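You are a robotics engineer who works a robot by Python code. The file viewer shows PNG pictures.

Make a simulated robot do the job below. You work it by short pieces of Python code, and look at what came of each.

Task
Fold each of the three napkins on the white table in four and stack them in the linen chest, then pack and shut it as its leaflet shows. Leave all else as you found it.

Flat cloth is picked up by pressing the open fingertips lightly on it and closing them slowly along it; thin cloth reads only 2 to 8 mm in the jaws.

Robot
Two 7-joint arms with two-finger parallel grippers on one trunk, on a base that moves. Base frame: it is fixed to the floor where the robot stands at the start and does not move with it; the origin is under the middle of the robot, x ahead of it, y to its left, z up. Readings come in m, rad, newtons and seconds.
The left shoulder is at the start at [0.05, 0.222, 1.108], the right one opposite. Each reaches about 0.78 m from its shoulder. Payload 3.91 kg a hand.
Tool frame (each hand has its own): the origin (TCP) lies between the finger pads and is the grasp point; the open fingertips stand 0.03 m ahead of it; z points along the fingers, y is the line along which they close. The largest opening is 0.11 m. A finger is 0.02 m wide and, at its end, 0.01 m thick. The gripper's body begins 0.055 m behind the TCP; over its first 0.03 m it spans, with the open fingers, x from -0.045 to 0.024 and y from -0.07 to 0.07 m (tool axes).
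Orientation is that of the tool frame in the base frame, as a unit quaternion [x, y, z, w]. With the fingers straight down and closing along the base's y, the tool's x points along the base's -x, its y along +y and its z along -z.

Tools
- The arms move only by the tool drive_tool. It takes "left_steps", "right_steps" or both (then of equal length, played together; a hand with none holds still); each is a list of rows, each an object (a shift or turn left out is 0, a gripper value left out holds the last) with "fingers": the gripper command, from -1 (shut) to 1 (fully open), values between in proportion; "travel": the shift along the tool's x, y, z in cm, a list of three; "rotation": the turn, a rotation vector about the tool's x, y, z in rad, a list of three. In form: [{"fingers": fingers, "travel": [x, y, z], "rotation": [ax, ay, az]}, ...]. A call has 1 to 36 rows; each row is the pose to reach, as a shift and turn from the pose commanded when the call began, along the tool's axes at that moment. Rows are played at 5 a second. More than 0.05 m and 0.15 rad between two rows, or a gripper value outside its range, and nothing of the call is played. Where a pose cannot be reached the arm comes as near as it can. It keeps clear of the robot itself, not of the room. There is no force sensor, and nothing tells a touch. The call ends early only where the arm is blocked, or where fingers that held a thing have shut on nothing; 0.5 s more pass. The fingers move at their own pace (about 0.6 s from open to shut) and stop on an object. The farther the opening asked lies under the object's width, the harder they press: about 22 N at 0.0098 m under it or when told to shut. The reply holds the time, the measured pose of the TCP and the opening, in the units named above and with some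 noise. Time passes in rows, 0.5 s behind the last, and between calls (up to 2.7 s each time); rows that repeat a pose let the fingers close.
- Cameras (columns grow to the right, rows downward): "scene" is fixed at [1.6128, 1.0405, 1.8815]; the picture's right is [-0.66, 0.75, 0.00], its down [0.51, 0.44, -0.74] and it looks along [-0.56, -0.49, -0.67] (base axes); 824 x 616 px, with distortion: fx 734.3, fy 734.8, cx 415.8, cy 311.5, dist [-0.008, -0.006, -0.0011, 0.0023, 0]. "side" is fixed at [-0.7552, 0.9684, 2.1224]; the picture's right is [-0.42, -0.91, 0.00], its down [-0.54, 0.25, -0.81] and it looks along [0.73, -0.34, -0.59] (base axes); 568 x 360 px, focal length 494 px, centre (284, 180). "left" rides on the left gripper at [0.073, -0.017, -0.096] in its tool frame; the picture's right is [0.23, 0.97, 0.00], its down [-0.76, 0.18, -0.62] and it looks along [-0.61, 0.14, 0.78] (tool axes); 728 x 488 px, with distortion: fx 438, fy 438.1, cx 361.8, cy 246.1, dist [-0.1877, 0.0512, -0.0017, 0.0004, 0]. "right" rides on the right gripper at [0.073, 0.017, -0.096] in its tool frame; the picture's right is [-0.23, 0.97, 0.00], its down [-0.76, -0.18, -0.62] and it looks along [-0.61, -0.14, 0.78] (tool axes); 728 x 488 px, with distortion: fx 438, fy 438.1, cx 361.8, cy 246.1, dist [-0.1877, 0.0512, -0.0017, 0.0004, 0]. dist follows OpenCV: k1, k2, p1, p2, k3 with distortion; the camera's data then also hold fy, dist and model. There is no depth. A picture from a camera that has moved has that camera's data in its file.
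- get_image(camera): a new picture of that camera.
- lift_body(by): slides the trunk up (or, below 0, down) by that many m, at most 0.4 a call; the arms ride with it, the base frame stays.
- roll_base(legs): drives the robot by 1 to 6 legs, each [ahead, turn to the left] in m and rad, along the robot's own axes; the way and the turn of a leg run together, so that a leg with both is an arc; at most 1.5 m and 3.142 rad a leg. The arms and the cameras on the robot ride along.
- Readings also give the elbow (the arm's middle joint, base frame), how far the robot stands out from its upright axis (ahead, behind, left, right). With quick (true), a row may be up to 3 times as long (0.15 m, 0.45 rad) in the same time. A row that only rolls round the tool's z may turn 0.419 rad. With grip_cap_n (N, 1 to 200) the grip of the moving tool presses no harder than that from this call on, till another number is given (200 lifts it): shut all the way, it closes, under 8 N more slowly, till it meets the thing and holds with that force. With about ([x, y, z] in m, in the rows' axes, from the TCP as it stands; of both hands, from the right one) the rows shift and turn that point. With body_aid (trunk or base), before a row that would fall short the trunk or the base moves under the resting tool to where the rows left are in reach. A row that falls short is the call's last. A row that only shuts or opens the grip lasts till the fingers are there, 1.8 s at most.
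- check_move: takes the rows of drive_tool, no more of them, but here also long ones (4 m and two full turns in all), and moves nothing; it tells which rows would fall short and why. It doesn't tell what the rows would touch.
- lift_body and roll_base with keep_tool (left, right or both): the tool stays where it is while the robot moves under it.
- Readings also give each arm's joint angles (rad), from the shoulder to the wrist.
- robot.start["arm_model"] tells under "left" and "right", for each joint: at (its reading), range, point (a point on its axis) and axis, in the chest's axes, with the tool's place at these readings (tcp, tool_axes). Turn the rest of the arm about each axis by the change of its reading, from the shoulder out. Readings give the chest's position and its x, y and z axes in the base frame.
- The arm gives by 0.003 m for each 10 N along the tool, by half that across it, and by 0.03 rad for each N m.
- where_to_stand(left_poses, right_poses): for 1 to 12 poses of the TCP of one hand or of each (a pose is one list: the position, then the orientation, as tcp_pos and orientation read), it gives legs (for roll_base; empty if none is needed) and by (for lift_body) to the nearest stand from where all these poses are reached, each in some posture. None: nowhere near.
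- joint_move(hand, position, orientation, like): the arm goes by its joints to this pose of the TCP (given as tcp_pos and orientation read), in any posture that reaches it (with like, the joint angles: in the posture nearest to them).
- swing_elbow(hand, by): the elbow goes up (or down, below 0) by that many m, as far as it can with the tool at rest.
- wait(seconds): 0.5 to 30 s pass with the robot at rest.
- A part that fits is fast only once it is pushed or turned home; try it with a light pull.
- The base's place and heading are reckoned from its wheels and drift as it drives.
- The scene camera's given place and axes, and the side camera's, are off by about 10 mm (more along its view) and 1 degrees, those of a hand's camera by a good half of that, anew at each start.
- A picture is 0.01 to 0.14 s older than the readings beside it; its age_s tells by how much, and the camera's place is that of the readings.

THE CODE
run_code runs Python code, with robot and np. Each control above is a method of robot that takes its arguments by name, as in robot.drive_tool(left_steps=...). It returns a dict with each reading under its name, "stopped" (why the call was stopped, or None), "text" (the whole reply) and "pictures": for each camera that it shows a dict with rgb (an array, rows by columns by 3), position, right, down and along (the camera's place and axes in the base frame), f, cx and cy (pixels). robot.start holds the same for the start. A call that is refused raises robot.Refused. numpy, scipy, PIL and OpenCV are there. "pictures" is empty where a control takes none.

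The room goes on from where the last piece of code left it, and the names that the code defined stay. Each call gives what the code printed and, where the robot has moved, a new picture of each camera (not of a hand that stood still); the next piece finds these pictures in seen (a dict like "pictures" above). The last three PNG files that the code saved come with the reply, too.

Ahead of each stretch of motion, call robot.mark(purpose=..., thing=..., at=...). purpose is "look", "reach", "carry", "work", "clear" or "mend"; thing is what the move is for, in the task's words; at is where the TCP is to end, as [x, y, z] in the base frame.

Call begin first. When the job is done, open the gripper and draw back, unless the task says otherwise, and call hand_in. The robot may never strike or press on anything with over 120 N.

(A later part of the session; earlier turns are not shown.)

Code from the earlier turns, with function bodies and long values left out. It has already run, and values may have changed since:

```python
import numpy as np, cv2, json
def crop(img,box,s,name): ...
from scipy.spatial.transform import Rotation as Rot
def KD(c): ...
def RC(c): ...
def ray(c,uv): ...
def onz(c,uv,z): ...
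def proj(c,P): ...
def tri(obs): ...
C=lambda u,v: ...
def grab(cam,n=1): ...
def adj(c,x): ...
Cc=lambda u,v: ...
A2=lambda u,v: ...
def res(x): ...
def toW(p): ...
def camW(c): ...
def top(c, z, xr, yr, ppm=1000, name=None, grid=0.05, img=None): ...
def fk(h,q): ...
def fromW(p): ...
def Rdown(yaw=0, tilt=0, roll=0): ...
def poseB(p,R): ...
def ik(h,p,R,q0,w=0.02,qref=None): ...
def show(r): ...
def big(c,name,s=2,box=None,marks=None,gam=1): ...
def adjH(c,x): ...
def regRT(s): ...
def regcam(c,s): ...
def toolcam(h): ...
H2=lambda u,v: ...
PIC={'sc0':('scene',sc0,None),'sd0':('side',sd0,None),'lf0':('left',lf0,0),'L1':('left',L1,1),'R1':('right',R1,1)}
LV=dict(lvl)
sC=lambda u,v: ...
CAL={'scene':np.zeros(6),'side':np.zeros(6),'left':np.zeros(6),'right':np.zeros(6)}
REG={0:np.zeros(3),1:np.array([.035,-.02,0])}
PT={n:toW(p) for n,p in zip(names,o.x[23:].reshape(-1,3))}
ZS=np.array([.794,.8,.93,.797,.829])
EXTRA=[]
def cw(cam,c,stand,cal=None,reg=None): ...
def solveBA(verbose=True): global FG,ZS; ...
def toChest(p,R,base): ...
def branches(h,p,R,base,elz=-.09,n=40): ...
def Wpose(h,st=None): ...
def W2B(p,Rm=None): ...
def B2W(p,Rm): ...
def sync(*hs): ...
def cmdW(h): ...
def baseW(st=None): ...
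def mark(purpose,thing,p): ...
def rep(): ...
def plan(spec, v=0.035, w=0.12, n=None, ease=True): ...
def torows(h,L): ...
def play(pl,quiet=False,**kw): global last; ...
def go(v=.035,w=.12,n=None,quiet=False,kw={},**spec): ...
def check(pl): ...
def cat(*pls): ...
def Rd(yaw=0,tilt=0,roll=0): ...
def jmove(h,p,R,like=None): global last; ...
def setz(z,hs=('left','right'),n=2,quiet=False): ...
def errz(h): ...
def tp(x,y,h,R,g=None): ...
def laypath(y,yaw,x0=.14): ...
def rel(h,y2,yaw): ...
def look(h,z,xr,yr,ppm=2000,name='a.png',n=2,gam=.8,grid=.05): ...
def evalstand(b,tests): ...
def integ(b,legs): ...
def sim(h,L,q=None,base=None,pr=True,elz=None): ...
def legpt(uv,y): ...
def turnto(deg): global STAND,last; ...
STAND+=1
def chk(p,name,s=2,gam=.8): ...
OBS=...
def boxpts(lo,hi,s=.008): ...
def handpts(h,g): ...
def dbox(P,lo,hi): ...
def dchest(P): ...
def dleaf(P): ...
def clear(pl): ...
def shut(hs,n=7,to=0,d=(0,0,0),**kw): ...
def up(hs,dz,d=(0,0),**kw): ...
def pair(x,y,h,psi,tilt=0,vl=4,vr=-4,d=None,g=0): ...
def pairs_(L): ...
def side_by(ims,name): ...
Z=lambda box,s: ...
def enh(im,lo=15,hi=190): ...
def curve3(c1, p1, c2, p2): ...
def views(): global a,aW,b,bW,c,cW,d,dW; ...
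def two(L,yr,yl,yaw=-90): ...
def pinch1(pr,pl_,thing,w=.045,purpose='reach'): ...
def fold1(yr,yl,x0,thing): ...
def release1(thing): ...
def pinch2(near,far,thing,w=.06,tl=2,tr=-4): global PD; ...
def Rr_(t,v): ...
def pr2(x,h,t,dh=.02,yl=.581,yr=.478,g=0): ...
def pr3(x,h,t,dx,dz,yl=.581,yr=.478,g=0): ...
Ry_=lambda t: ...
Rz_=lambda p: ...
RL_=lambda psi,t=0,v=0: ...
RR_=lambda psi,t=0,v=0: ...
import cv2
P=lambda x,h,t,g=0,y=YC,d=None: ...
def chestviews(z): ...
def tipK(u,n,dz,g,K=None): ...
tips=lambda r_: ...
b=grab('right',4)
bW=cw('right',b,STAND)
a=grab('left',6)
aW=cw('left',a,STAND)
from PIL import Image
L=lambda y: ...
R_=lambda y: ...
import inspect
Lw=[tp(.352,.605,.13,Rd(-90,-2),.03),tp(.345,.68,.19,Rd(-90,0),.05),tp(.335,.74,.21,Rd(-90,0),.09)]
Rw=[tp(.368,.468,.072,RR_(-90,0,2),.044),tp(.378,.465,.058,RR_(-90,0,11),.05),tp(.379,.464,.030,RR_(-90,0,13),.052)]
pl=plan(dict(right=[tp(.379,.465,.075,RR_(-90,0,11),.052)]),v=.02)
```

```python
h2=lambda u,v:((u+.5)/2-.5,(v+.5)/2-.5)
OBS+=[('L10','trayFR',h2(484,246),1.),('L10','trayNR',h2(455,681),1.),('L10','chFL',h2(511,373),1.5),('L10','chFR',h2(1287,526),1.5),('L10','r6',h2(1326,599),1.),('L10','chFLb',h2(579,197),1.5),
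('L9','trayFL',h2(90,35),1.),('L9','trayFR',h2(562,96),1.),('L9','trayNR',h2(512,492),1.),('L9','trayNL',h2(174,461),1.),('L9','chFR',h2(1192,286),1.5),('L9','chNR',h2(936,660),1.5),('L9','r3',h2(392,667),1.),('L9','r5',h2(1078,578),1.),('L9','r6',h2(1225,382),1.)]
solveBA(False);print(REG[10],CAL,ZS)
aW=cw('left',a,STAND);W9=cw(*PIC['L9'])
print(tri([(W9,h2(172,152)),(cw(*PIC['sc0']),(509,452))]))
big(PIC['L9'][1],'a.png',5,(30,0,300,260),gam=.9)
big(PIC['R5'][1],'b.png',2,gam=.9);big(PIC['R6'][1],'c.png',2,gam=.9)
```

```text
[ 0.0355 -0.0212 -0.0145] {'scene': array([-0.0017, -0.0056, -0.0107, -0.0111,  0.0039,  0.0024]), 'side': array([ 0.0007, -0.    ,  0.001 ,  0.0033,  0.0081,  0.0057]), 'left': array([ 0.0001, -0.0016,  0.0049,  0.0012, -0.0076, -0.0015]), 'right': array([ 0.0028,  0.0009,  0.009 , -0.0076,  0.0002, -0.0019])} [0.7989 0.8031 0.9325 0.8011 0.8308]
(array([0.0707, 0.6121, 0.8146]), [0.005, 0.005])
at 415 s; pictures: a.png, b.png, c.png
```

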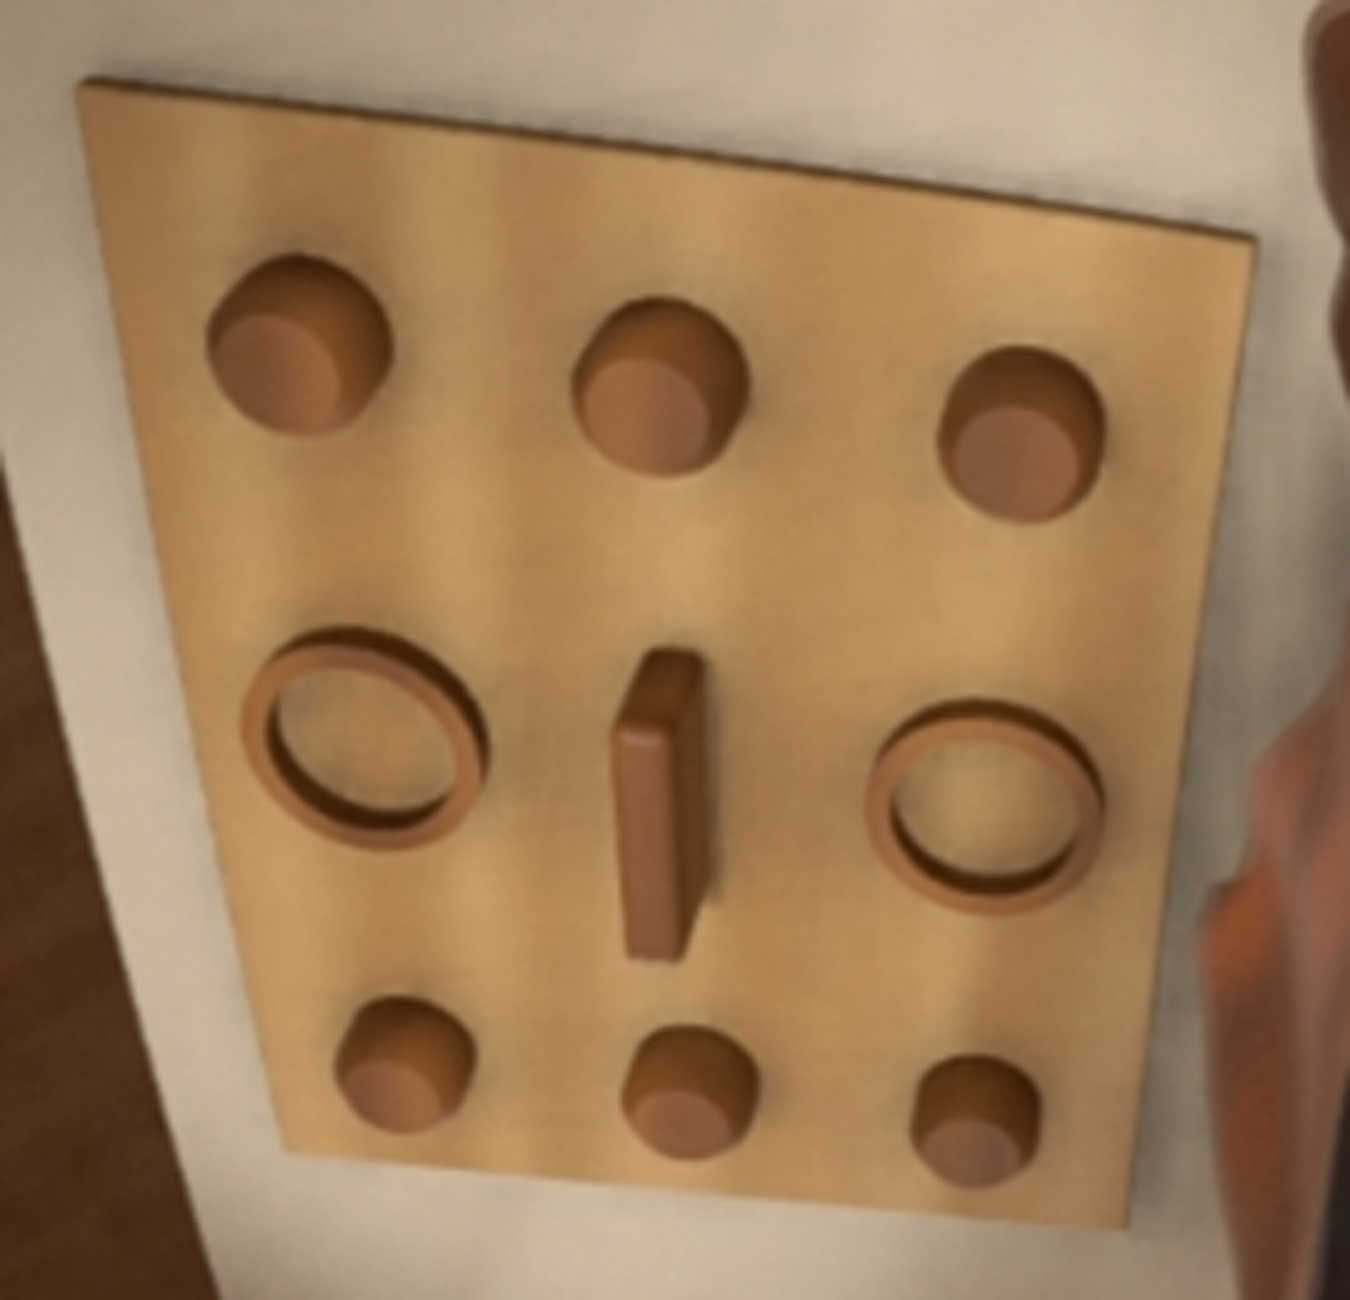

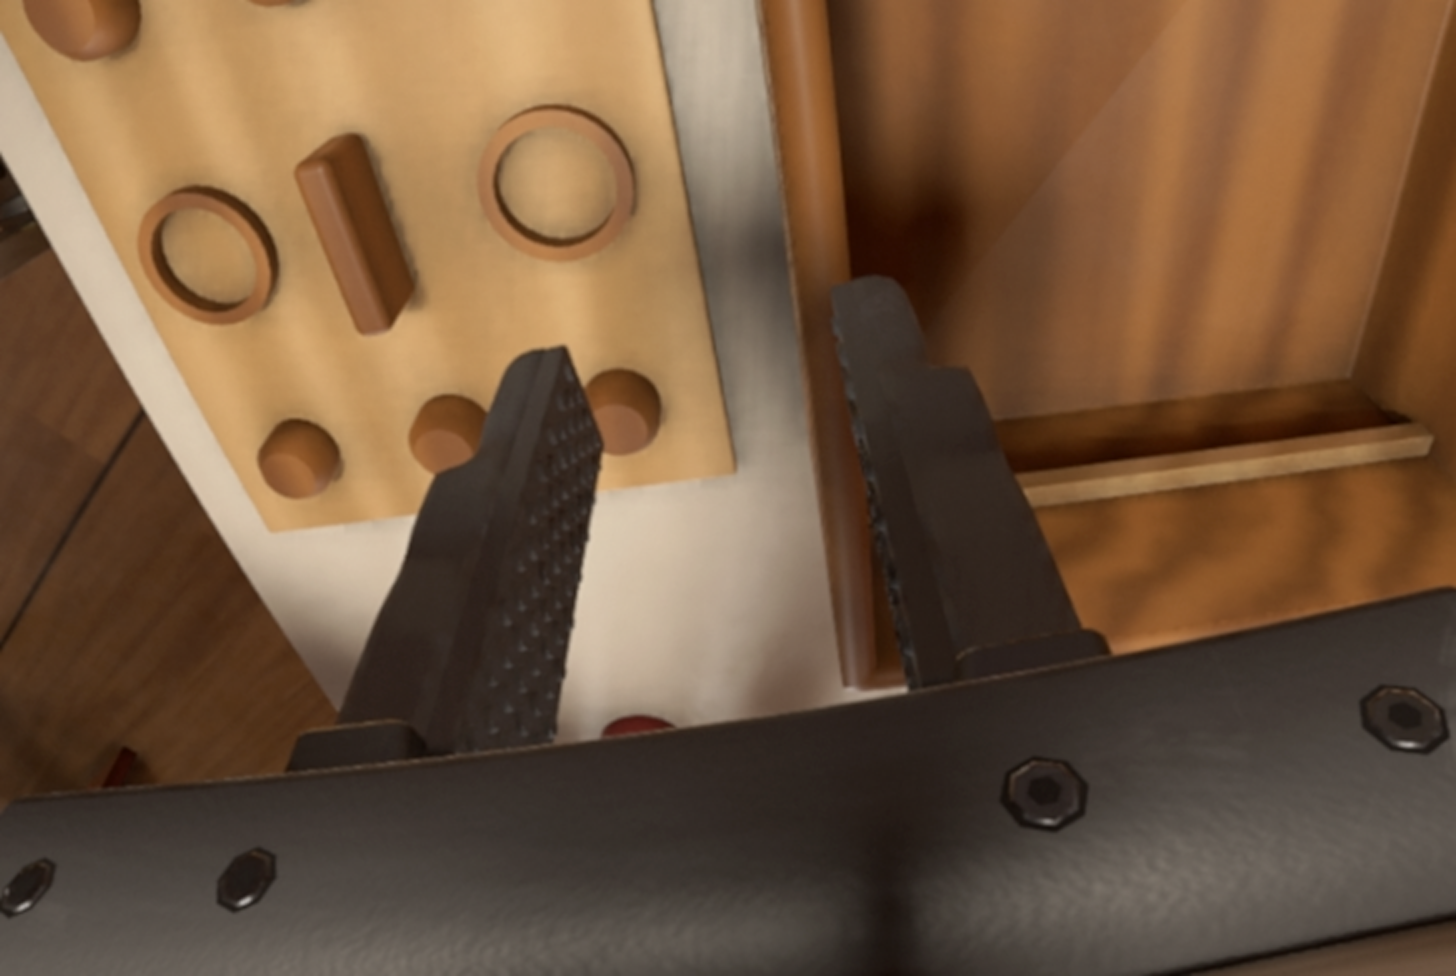

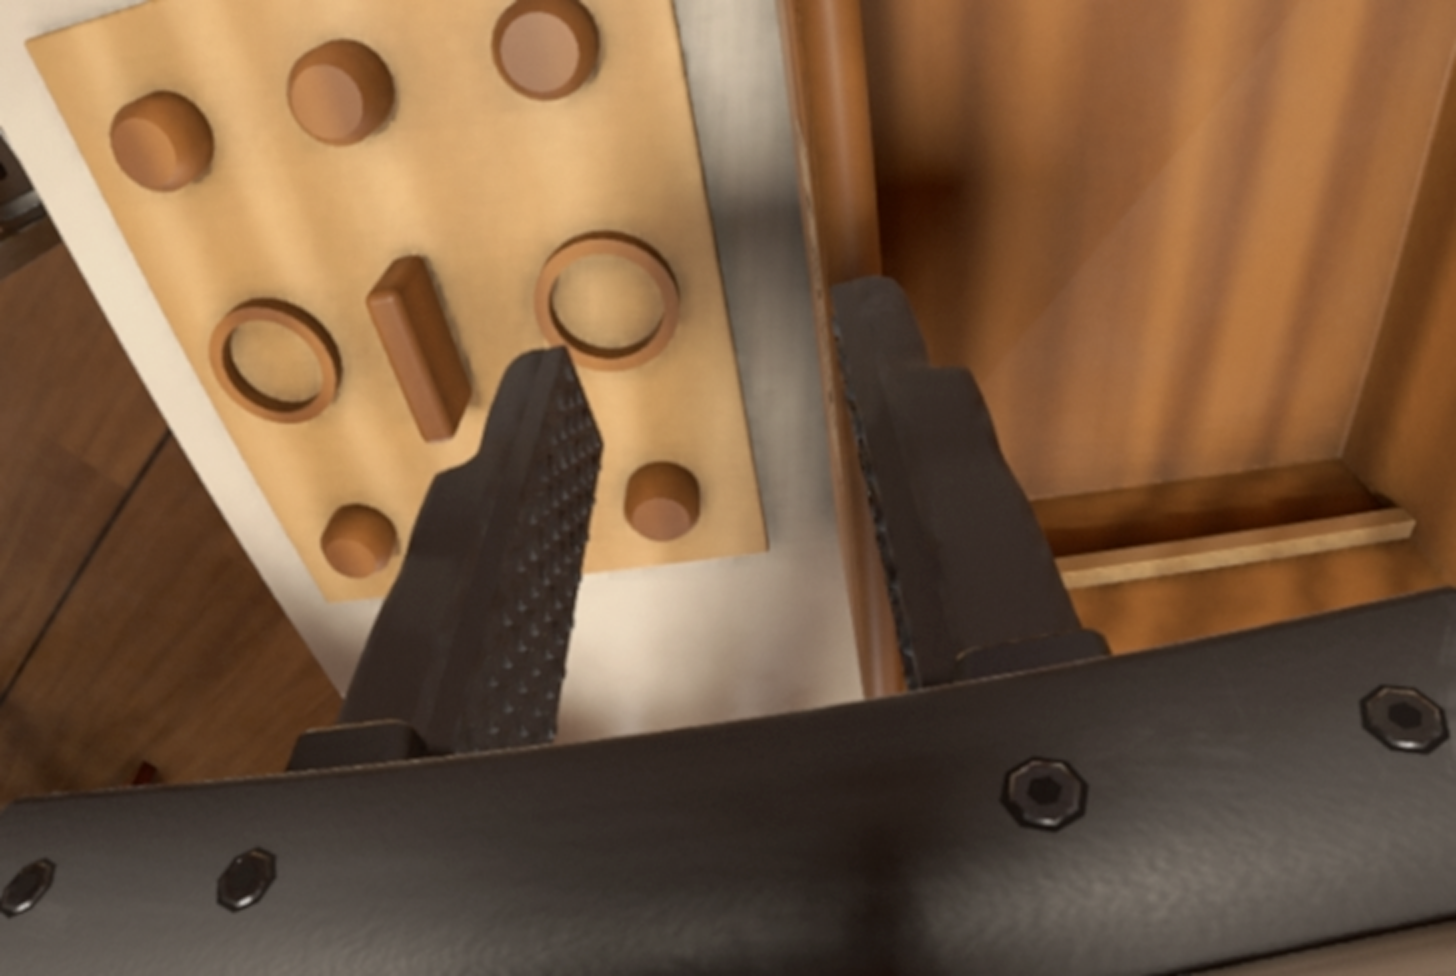

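```python
h5=lambda u,v:(30+(u+.5)/5-.5,(v+.5)/5-.5)
W6=cw(*PIC['R6']);W5=cw(*PIC['R5'])
for n,p,q in [('p1',(274,374),(143,151)),('p2',(643,417),(325,101)),('p3',(1016,463),(531,52)),('p4',(390,1092),(346,551)),('p6',(967,1153),(659,515)),('s1',(362,747),(272,364)),('s2',(985,817),(605,305)),('hn',(642,728),(381,294)),('hf',(652,962),(439,441))]:
    print(n,tri([(W9,h5(*p)),(W6,h2(*q))]))
th=np.linspace(0,2*np.pi,49)
def circ(x,y,z,r): return np.c_[x+r*np.cos(th),y+r*np.sin(th),np.full(49,z)]
def rect(x,y,z,a,b_): return np.vstack([np.linspace(p,q,12) for p,q in zip([(x-a,y-b_,z),(x+a,y-b_,z),(x+a,y+b_,z),(x-a,y+b_,z)],[(x+a,y-b_,z),(x+a,y+b_,z),(x-a,y+b_,z),(x-a,y-b_,z)])])
def wire(W,curves,name,s=2,box=None,gam=.8,img=None,cols=None):
    box=box or (0,0,W['rgb'].shape[1],W['rgb'].shape[0])
    im=big(W if img is None else img,None,s,box,gam=gam).copy()
    for i,C in enumerate(curves):
        q=(C-W['position'])@RC(W).T;ok=(q[:,2]>0.01)&(np.hypot(q[:,0],q[:,1])/np.maximum(q[:,2],1e-6)<1.35)
        uv=(proj(W,C)-np.array(box[:2])+.5)*s-.5
        for j in range(len(C)-1):
            if ok[j] and ok[j+1]: cv2.line(im,tuple((uv[j]*16).round().astype(int).tolist()),tuple((uv[j+1]*16).round().astype(int).tolist()),(0,255,0) if cols is None else cols[i],1,cv2.LINE_AA,4)
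    if name: Image.fromarray(im).save(name)
    return im
TD=dict(a=.1135,b=.1385,px=.072,py=.096,ph=.024,pr=.0155,pt=.0115,sx=.072,sh=.008,si=.0215,so=.0265,hl=.035,hw=.006,hh=.03)
def traywire(x,y,z,yaw=0,T=None):
    D=TD;L=[rect(0,0,0,D['a'],D['b']),rect(0,0,D['hh'],D['hw'],D['hl']),rect(0,0,0,D['hw'],D['hl'])]
    for i in(-1,0,1):
        for j in(-1,1): L+=[circ(i*D['px'],j*D['py'],0,D['pr']),circ(i*D['px'],j*D['py'],D['ph'],D['pt'])]
    for i in(-1,1): L+=[circ(i*D['sx'],0,D['sh'],D['si']),circ(i*D['sx'],0,D['sh'],D['so'])]
    R=Rot.from_euler('z',yaw).as_matrix() if T is None else T
    return [l@R.T+[x,y,z] for l in L]
wire(W9,traywire(.145,.5185,.803),'a.png',5,(30,0,300,260));wire(W6,traywire(.145,.5185,.803),'b.png',3,(0,0,400,320))
```

```text
p1 (array([0.0717, 0.6136, 0.8249]), [0.0005, 0.0005])
p2 (array([0.1442, 0.6135, 0.8258]), [0.0005, 0.0005])
p3 (array([0.2162, 0.6146, 0.8287]), [0.0005, 0.0005])
p4 (array([0.0725, 0.429 , 0.8263]), [0.0008, 0.0008])
p6 (array([0.2154, 0.4231, 0.8219]), [0.0014, 0.0014])
s1 (array([0.0737, 0.5191, 0.8119]), [0.0002, 0.0002])
s2 (array([0.2146, 0.5192, 0.8129]), [0.0005, 0.0005])
hn (array([0.1439, 0.5487, 0.8367]), [0.0002, 0.0002])
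hf (array([0.1424, 0.4851, 0.8354]), [0.0002, 0.0002])
at 415 s; pictures: a.png, b.png
```

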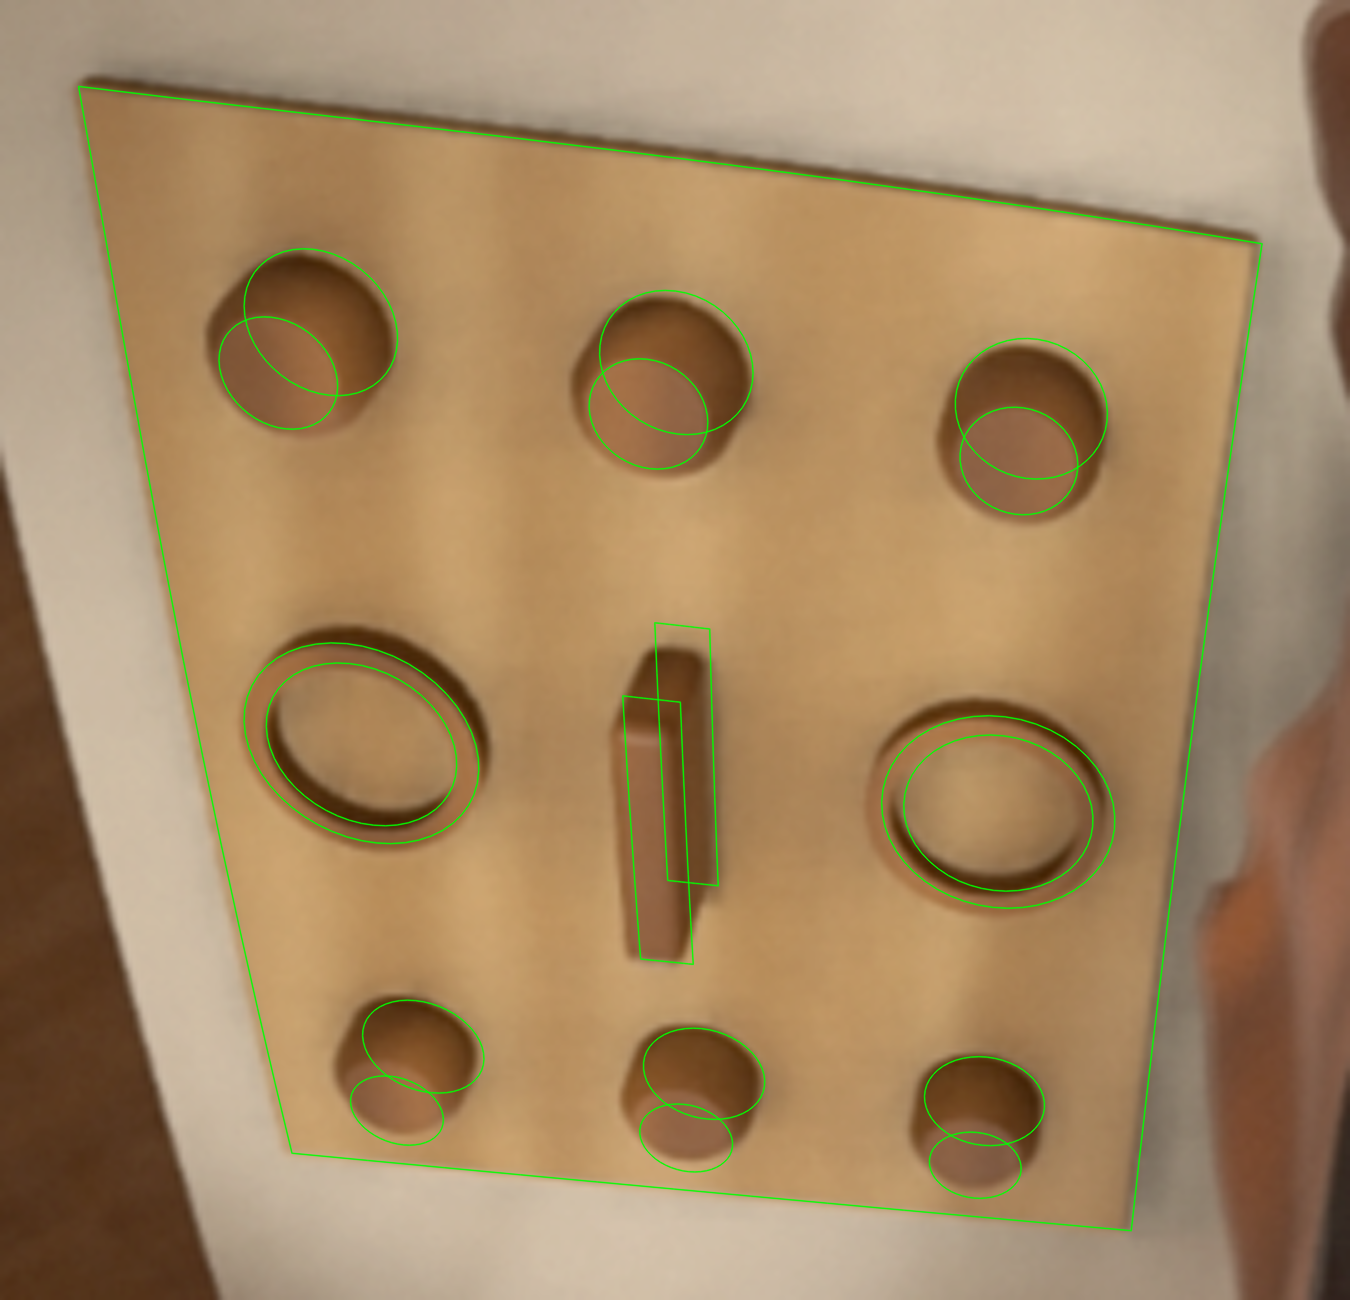

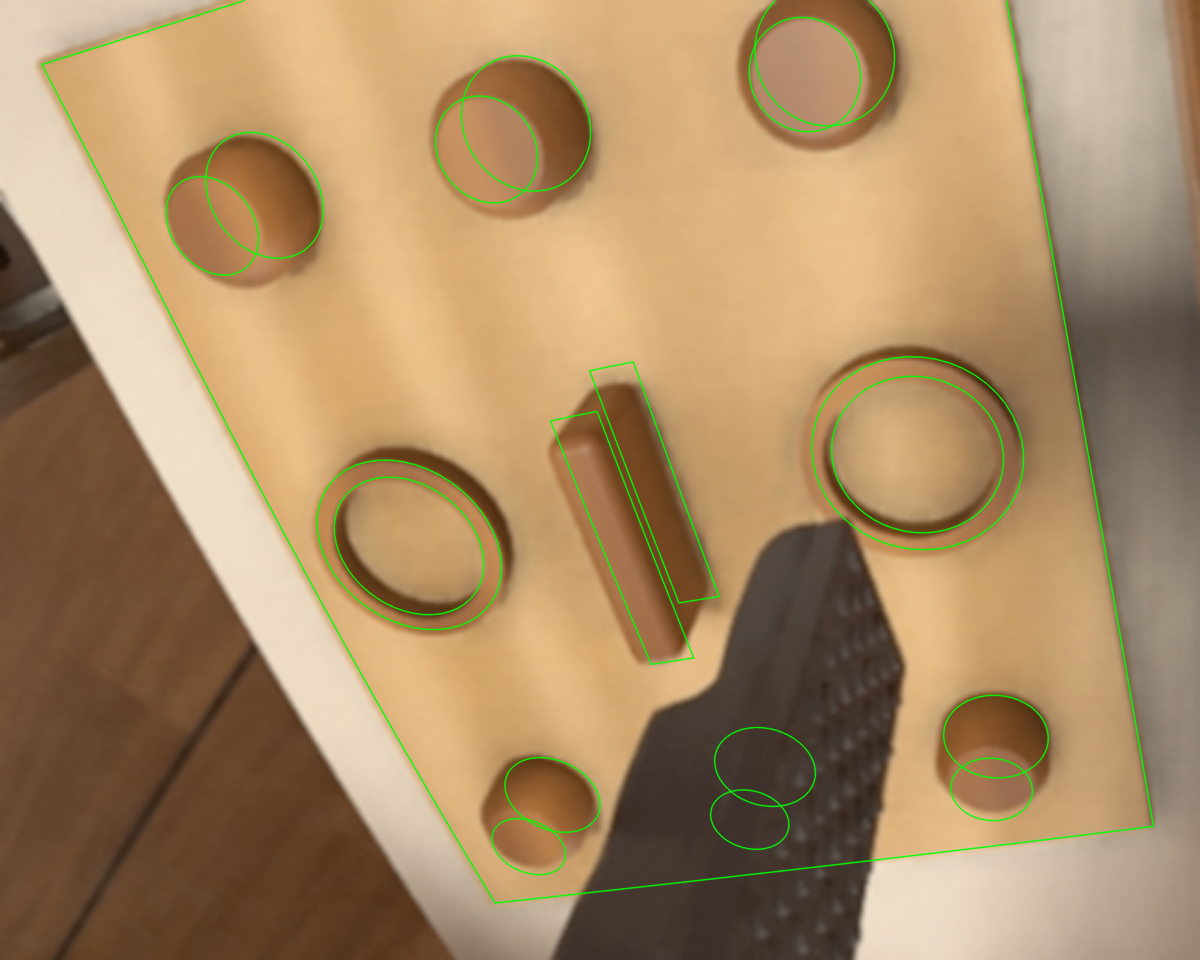

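```python
TD.update(px=.0715,py=.0945,ph=.021,pt=.0122,sx=.0705,sh=.009,si=.022,so=.027,hl=.03,hh=.035)
CH=dict(x=.4168,y=.534,a=.125,b=.149,w=.008,zr=.9325,zf=.807,zl=.861)
def chestwire():
    C=CH;x,y=C['x'],C['y'];ai,bi=C['a']-C['w'],C['b']-C['w']
    L=[rect(x,y,C['zr'],C['a'],C['b']),rect(x,y,C['zr'],ai,bi),rect(x,y,C['zf'],ai,bi),rect(x,y,C['zl'],ai,bi),rect(x,y,.799,C['a'],C['b'])]
    return L
bW=cw('right',b,STAND)
wire(aW,chestwire(),'a.png',3,(230,80,680,400));wire(W5,chestwire(),'b.png',3,(360,0,728,370));wire(bW,chestwire(),'c.png',2,gam=.6)
for yw in(-270,-90):
    print(yw);sim('right',[tp(.35,.49,.17,Rd(-270+(yw+270)*.3)),tp(.25,.51,.17,Rd(-270+(yw+270)*.7)),tp(.144,.5185,.1,Rd(yw)),tp(.144,.5185,.011,Rd(yw)),tp(.15,.52,.17,Rd(yw)),tp(.417,.534,.17,Rd(yw)),tp(.417,.534,.073,Rd(yw))])
```

```text
-270
right [0.35 0.49 1.  ] [ 1.58  0.64 -1.54  1.5  -1.57  1.6   2.3 ] 0.0 0.0 [0.12 0.31 1.18]
right [0.25 0.51 1.  ] [ 1.57  0.83 -1.54  1.97 -1.55  1.6   2.59] 0.0 0.0 [0.08 0.28 1.18]
right [0.144 0.518 0.93 ] [ 1.41  0.98 -1.65  2.37 -1.79  1.49  2.85] 0.0 0.0 [0.04 0.25 1.15]
right [0.144 0.518 0.841] [ 1.22  0.93 -1.78  2.24 -2.05  1.33  2.84] 0.0 0.0 [0.04 0.26 1.11]
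right [0.15 0.52 1.  ] [ 1.56  0.97 -1.51  2.37 -1.54  1.61  2.85] 0.0 0.0 [0.05 0.25 1.18]
right [0.417 0.534 1.   ] [ 1.58  0.35 -1.54  1.07 -1.58  1.6   2.17] 0.0 0.0 [0.17 0.39 1.18]
right [0.417 0.534 0.903] [ 1.42  0.32 -1.6   1.02 -1.65  1.43  2.15] 0.0 0.0 [0.17 0.4  1.14]
-90
right [0.35 0.49 1.  ] [ 1.58  0.64 -1.54  1.5  -1.57  1.6   1.36] 0.0 0.0 [0.12 0.31 1.18]
right [0.25 0.51 1.  ] [ 1.57  0.83 -1.53  1.97 -1.56  1.61  0.39] 0.0 0.0 [0.08 0.28 1.18]
right [0.144 0.518 0.93 ] [ 1.45  0.98 -1.69  2.37 -1.78  1.47 -0.29] 0.0 0.0 [0.04 0.25 1.15]
right [0.144 0.518 0.841] [ 1.26  0.92 -1.83  2.24 -2.04  1.31 -0.29] 0.0 0.0 [0.05 0.26 1.11]
right [0.15 0.52 1.  ] [ 1.6   0.97 -1.56  2.37 -1.53  1.59 -0.3 ] 0.0 0.0 [0.05 0.25 1.18]
right [0.417 0.534 1.   ] [ 1.59  0.35 -1.57  1.07 -1.55  1.59 -0.97] 0.0 0.0 [0.17 0.39 1.19]
right [0.417 0.534 0.903] [ 1.43  0.32 -1.63  1.02 -1.63  1.42 -0.99] 0.0 0.0 [0.17 0.4  1.14]
at 415 s; pictures: a.png, b.png, c.png
```

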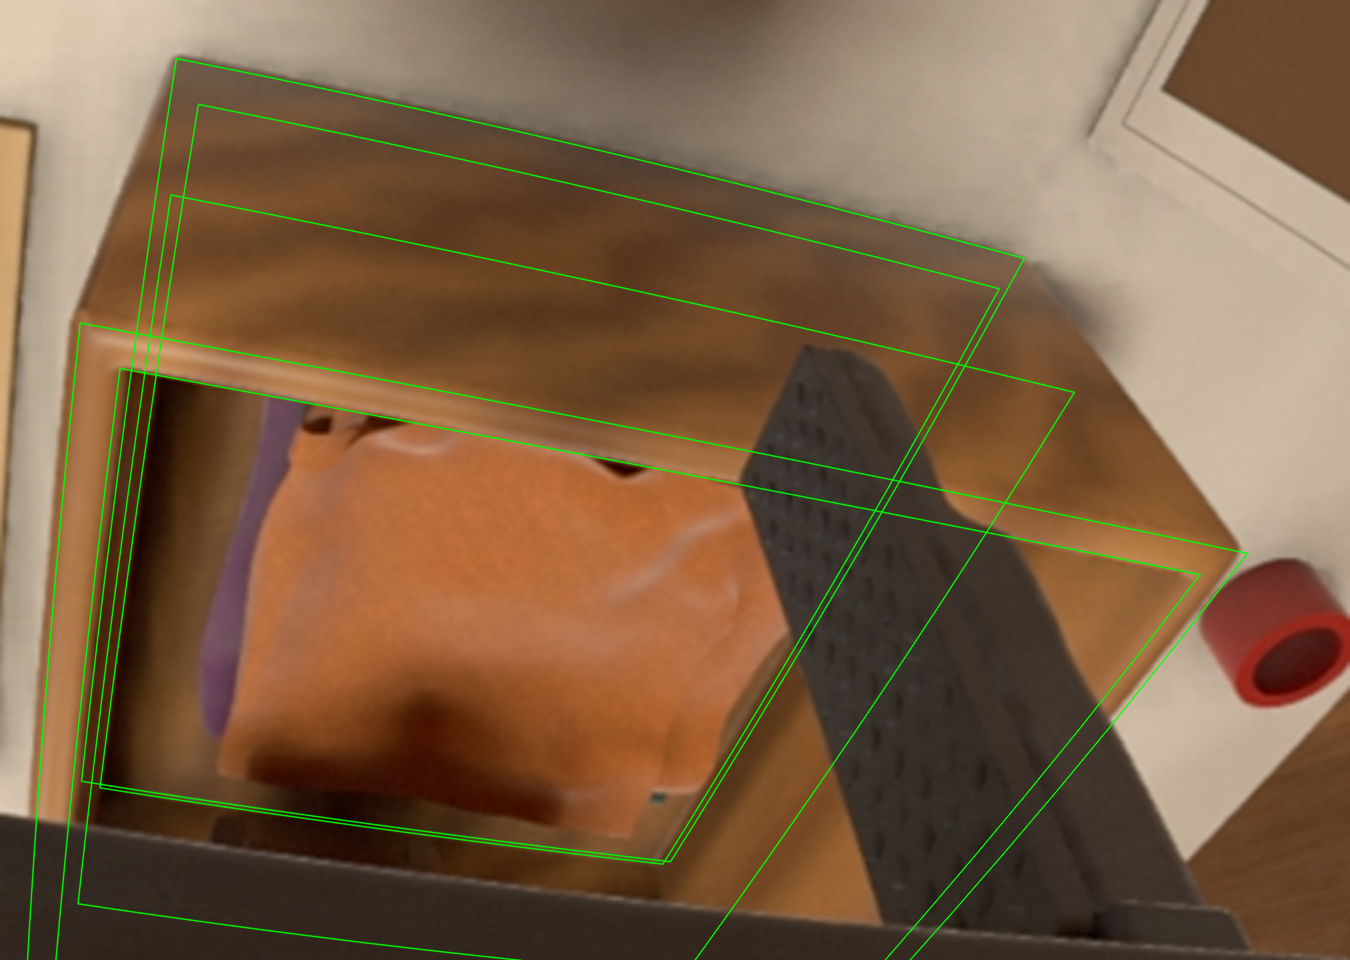

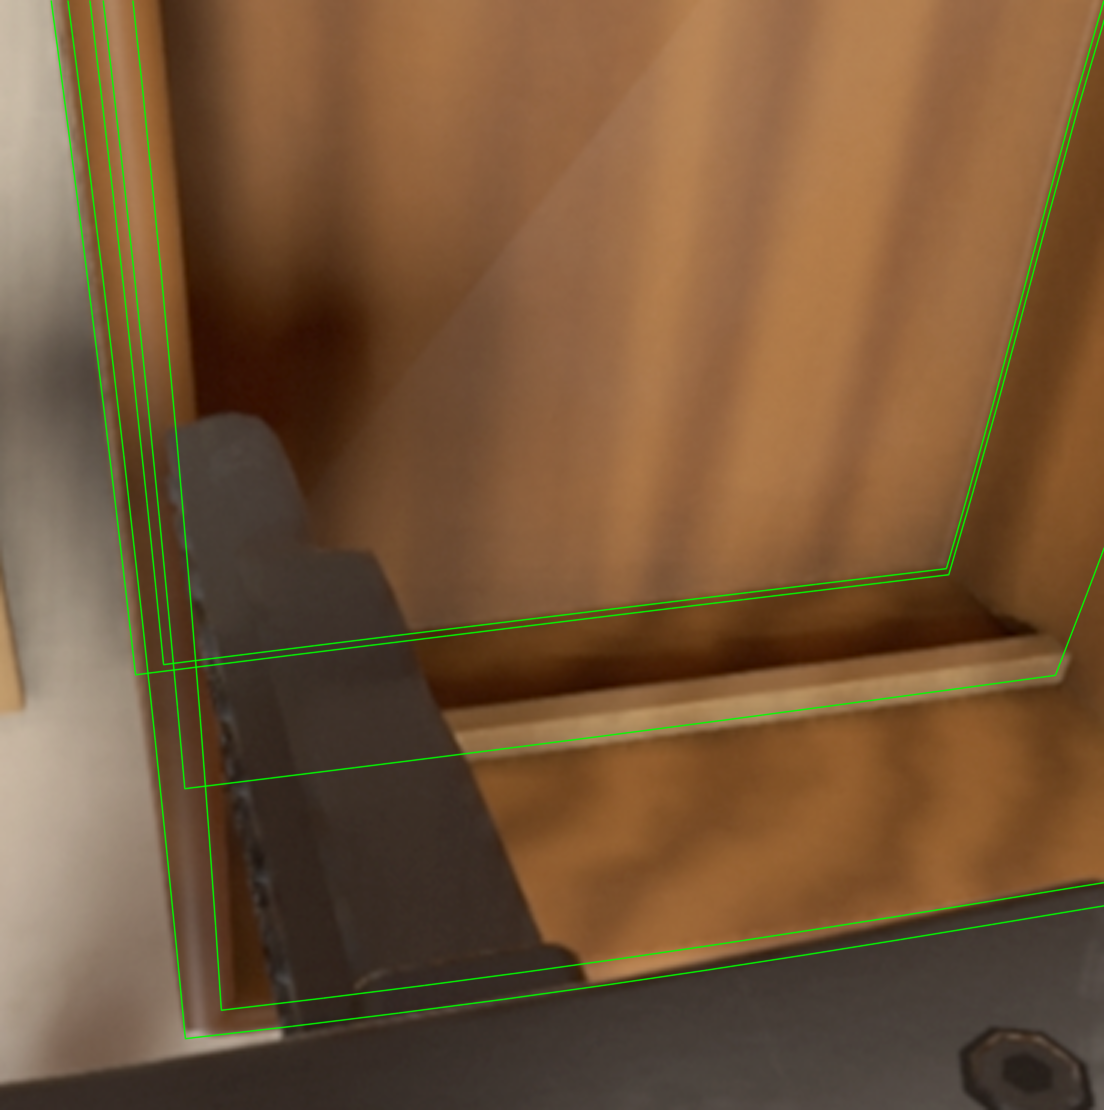

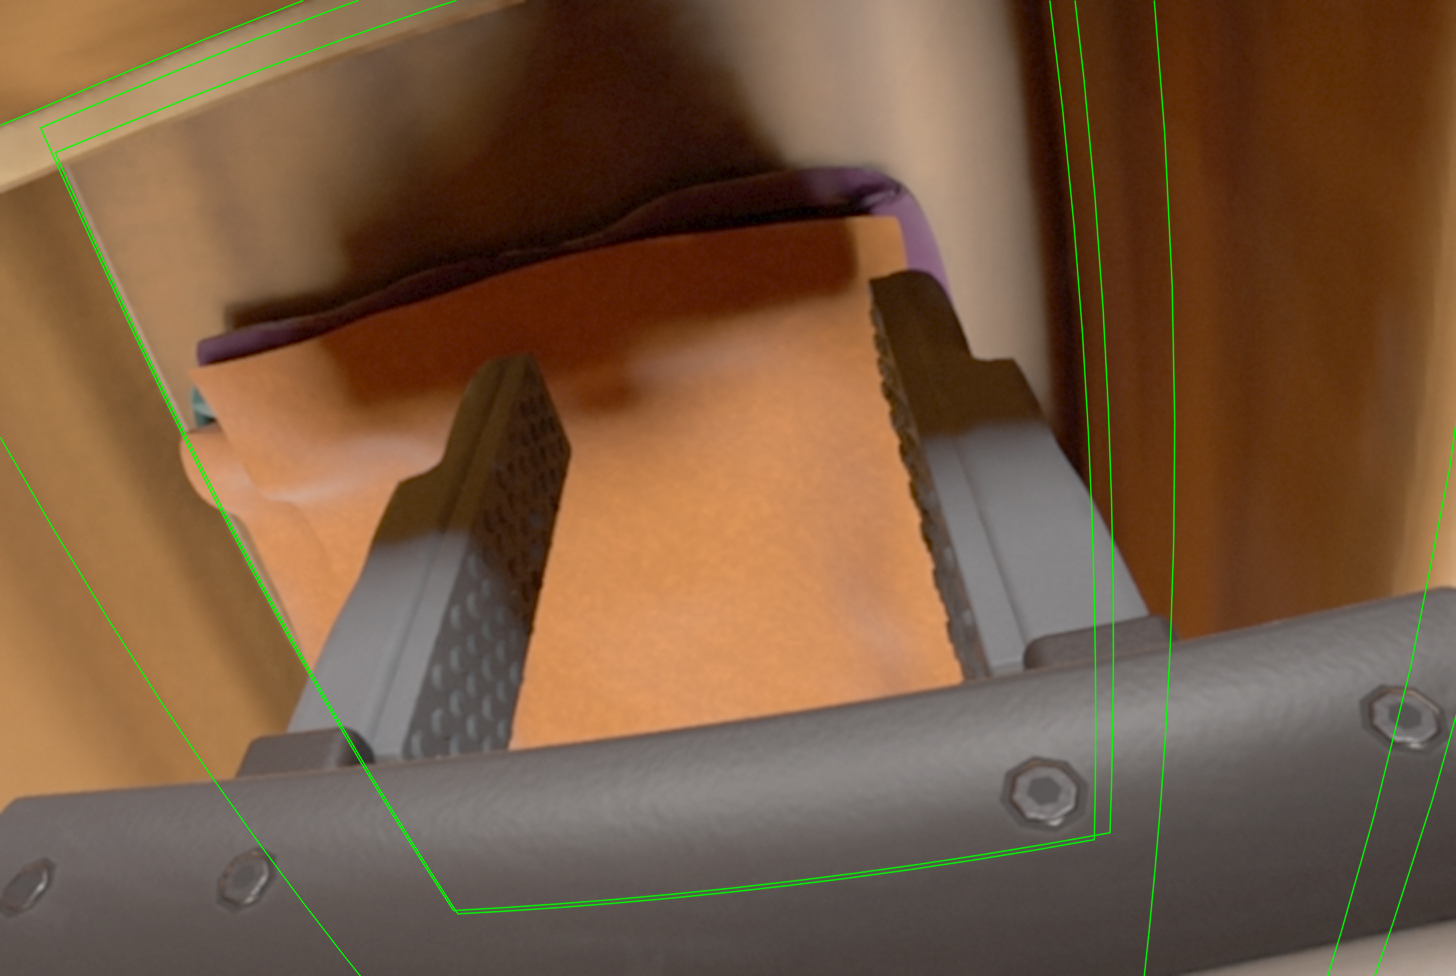

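```python
pl=plan(dict(right=[tp(.368,.478,.155,RR_(-90,0,5),.048),tp(.27,.50,.175,Rd(-270),.044),tp(.16,.517,.10,Rd(-270),.04),tp(.1442,.5185,.05,Rd(-270),.04),tp(.1442,.5185,.011,Rd(-270),.04)]),v=[.03,.04,.04,.028,.016]);check(pl);clear(pl)
mark('reach','tray',pl['right'][-1][0]);play(pl)
b=grab('right',3);bW=cw('right',b,STAND);wire(bW,traywire(.1442,.5185,.803),'b.png',2);PIC['R10']=('right',b,STAND)
```

```text
14 every row is in reach
Traceback (most recent call last):
  File "code181", line 1, in <module>
    pl=plan(dict(right=[tp(.368,.478,.155,RR_(-90,0,5),.048),tp(.27,.50,.175,Rd(-270),.044),tp(.16,.517,.10,Rd(-270),.04),tp(.1442,.5185,.05,Rd(-270),.04),tp(.1442,.5185,.011,Rd(-270),.04)]),v=[.03,.04,.04,.028,.016]);check(pl);clear(pl)
                                                                                                                                                                                                                                    ~~~~~^^^^
  File "code32", line 26, in clear
    o['hh'].append(cKDTree(P['left']).query(P['right'])[0].min());A=np.vstack([P[h] for h in pl]);o['ch'].append(dchest(A));o['leaf'].append(dleaf(A));o['zmin'].append(A[:,2].min())
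                                                                                                                 ~~~~~~^^^
  File "code32", line 15, in dchest
    c=CH;x0,x1,y0,y1,w,z=[c[k] for k in('x0','x1','y0','y1','w','z')]
                          ~^^^
KeyError: 'x0'
at 415 s; pictures: scene, side
```

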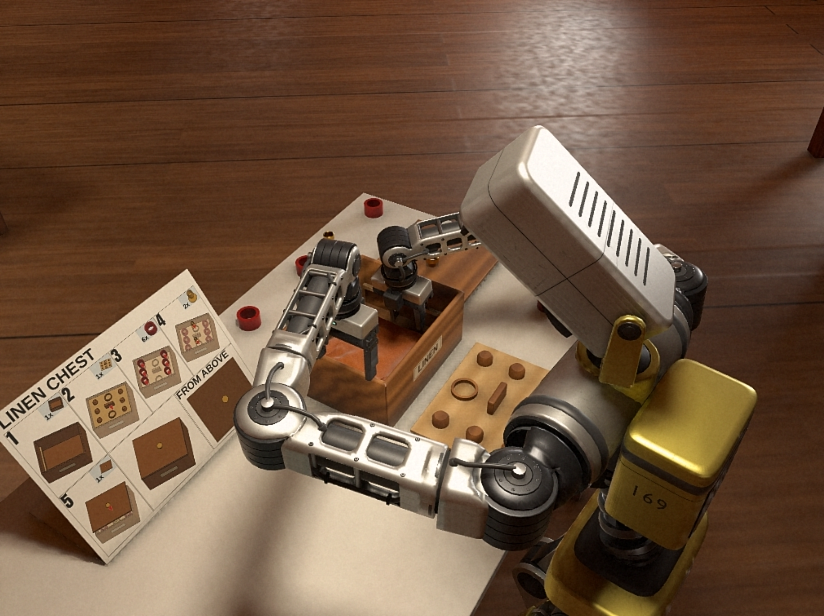

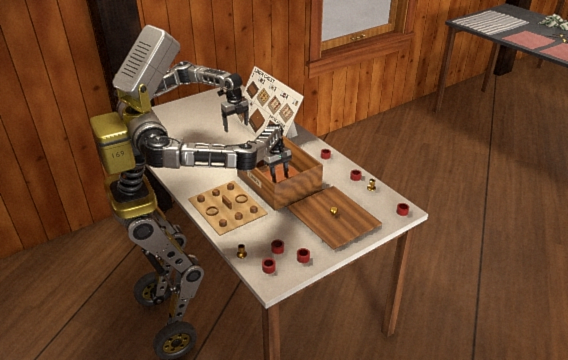

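```python
CH.update(x0=.292,x1=.542,y0=.385,y1=.683,z=.933)
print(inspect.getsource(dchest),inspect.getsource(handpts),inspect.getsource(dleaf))
clear(pl)
mark('reach','tray',pl['right'][-1][0]);play(pl)
b=grab('right',3);bW=cw('right',b,STAND);wire(bW,traywire(.1442,.5185,.803),'b.png',2);PIC['R10']=('right',b,STAND)
```

```text
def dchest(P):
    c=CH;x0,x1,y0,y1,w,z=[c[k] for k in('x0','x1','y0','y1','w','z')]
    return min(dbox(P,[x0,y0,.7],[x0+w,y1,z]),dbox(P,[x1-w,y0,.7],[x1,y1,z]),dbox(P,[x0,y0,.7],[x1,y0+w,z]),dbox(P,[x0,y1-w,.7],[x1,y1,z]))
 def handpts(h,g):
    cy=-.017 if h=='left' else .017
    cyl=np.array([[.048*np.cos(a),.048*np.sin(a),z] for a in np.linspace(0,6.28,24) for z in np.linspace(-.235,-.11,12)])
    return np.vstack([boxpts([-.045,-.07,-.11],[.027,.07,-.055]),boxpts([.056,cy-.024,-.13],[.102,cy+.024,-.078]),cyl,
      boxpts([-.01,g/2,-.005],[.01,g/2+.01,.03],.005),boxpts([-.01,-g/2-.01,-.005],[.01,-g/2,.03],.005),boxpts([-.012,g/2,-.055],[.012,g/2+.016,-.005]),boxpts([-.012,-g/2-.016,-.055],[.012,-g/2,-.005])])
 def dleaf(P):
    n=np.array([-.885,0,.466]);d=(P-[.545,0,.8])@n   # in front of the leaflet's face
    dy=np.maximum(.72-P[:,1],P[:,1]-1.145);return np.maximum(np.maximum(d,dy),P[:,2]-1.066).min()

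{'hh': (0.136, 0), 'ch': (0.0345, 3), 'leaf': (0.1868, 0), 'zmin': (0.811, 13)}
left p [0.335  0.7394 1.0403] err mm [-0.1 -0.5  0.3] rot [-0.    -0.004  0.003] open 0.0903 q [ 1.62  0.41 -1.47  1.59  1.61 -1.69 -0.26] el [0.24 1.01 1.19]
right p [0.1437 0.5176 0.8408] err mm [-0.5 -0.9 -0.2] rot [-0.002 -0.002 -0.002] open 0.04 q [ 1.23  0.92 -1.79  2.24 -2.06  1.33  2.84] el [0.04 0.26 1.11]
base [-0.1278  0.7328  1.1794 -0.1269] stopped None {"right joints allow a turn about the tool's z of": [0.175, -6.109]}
at 418 s; pictures: scene, right, side, b.png
```

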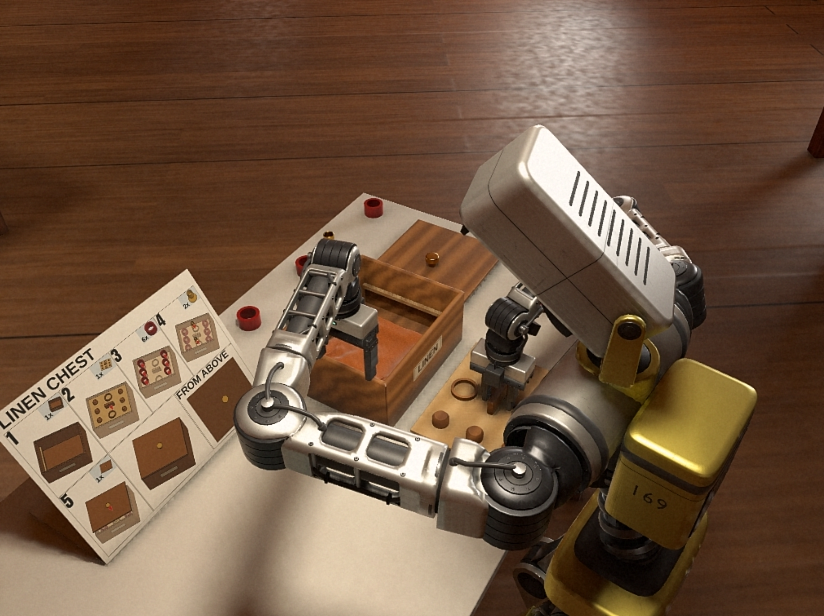

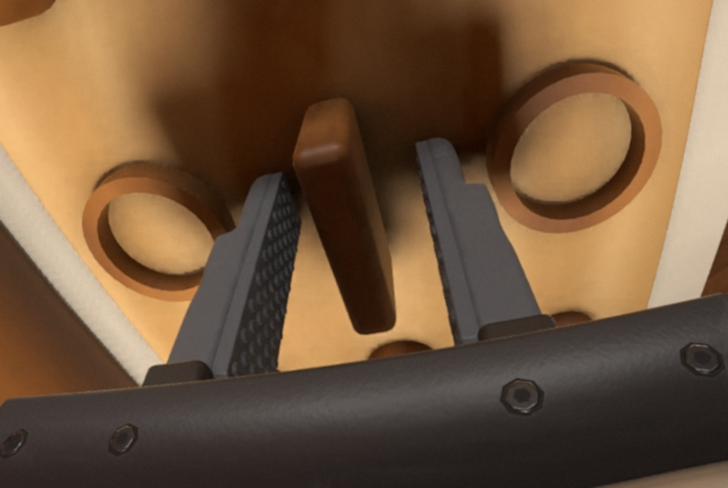

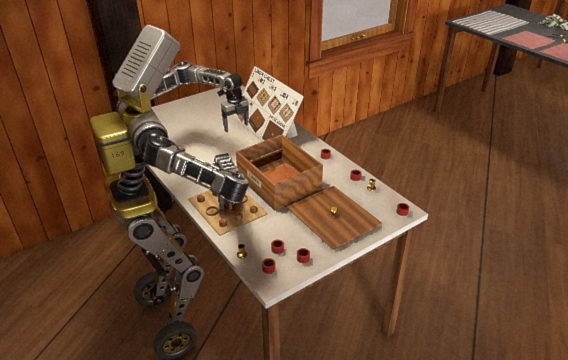

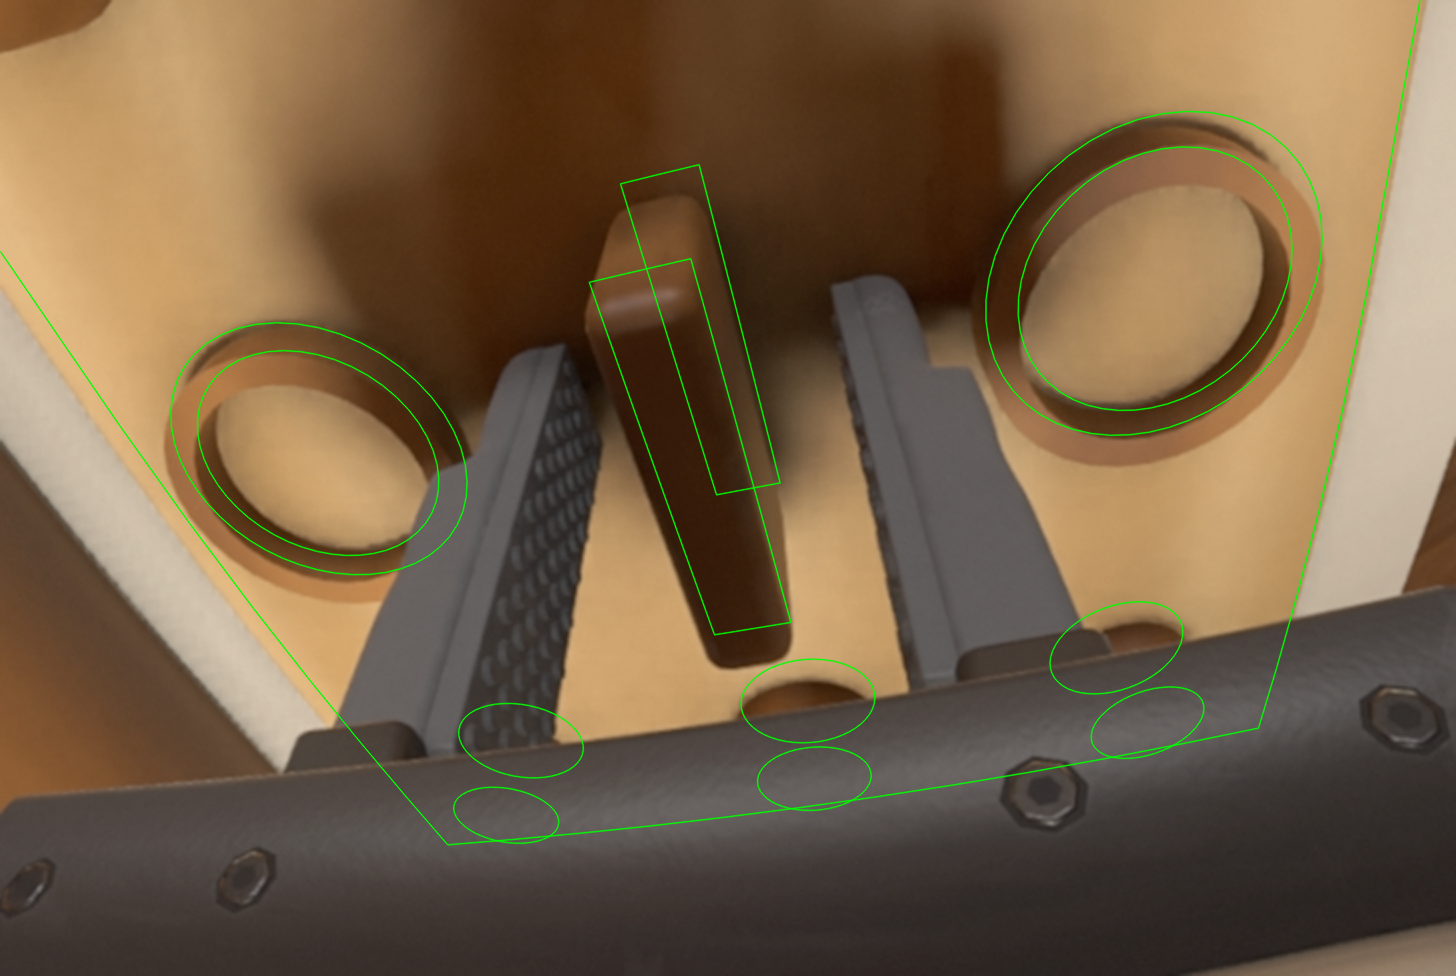

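```python
from scipy.ndimage import map_coordinates,gaussian_filter
from scipy.optimize import minimize
def edgefit(W,fn,x0,step,sig=(2.5,1.2),mask=None):
    im=W['rgb'].astype(float);im=np.sqrt(im+4);x=np.array(x0,float);step=np.array(step,float)
    for s in sig:
        gx=[gaussian_filter(im[...,k],s,order=(0,1)) for k in range(3)];gy=[gaussian_filter(im[...,k],s,order=(1,0)) for k in range(3)]
        def sc(t):
            tot=0;n=0
            for C in fn(x+t*step):
                uv=proj(W,C);T=np.gradient(uv,axis=0);N=np.c_[-T[:,1],T[:,0]];N/=np.linalg.norm(N,axis=1)[:,None]+1e-9
                ok=(uv[:,0]>1)&(uv[:,0]<im.shape[1]-2)&(uv[:,1]>1)&(uv[:,1]<im.shape[0]-2)
                if mask is not None: ok&=map_coordinates(mask.astype(float),[uv[:,1],uv[:,0]],order=0)>.5
                g=np.sqrt(sum((map_coordinates(gx[k],[uv[:,1],uv[:,0]],order=1)*N[:,0]+map_coordinates(gy[k],[uv[:,1],uv[:,0]],order=1)*N[:,1])**2 for k in range(3)))
                tot+=np.sum(np.sqrt(g)*ok);n+=len(C)
            return -tot/n
        o=minimize(sc,np.zeros(len(x)),method='Nelder-Mead',options=dict(initial_simplex=np.vstack([np.zeros(len(x)),np.eye(len(x))]),xatol=.02,fatol=1e-5));x=x+o.x*step
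    return x,-o.fun
sock=lambda p:[circ(p[0],p[1],.812,TD['si']),circ(p[0],p[1],.812,TD['so'])]
for pn in ['R10','L9','L10','R5','R6','R4','L4']:
    W=cw(*PIC[pn])
    for n,x in(('s1',.0737),('s2',.2147)):
        uv=proj(W,np.array([[x,.5185,.812]]))[0]
        if not(20<uv[0]<700 and 20<uv[1]<330) or (pn=='L10' and n=='s2'): continue
        p,s=edgefit(W,sock,[x,.5235 if pn=='R10' else .5185],[.001,.001]);print(pn,n,p.round(4),round(s,3),uv.round())
        OBS.append((pn,n,tuple(proj(W,np.array([[p[0],p[1],.812]]))[0]),.7))
wire(bW,traywire(.1445,.5235,.803),'b.png',2)
```

```text
R10 s1 [0.0734 0.5243] 0.738 [578. 144.]
R10 s2 [0.2137 0.5238] 0.461 [158. 230.]
L9 s1 [0.073  0.5177] 1.02 [102. 149.]
L9 s2 [0.214  0.5173] 0.915 [227. 163.]
L10 s1 [0.0771 0.516 ] 0.991 [ 50. 226.]
R5 s1 [0.073  0.5189] 0.985 [102. 131.]
R5 s2 [0.2151 0.5188] 0.837 [277.  94.]
R6 s1 [0.0731 0.518 ] 1.029 [136. 183.]
R6 s2 [0.2149 0.5181] 0.895 [302. 153.]
R4 s1 [0.0731 0.52  ] 0.787 [112.  35.]
L4 s1 [0.0712 0.5176] 1.001 [147. 306.]
L4 s2 [0.2207 0.5203] 0.915 [282. 310.]
at 418 s; pictures: b.png
```

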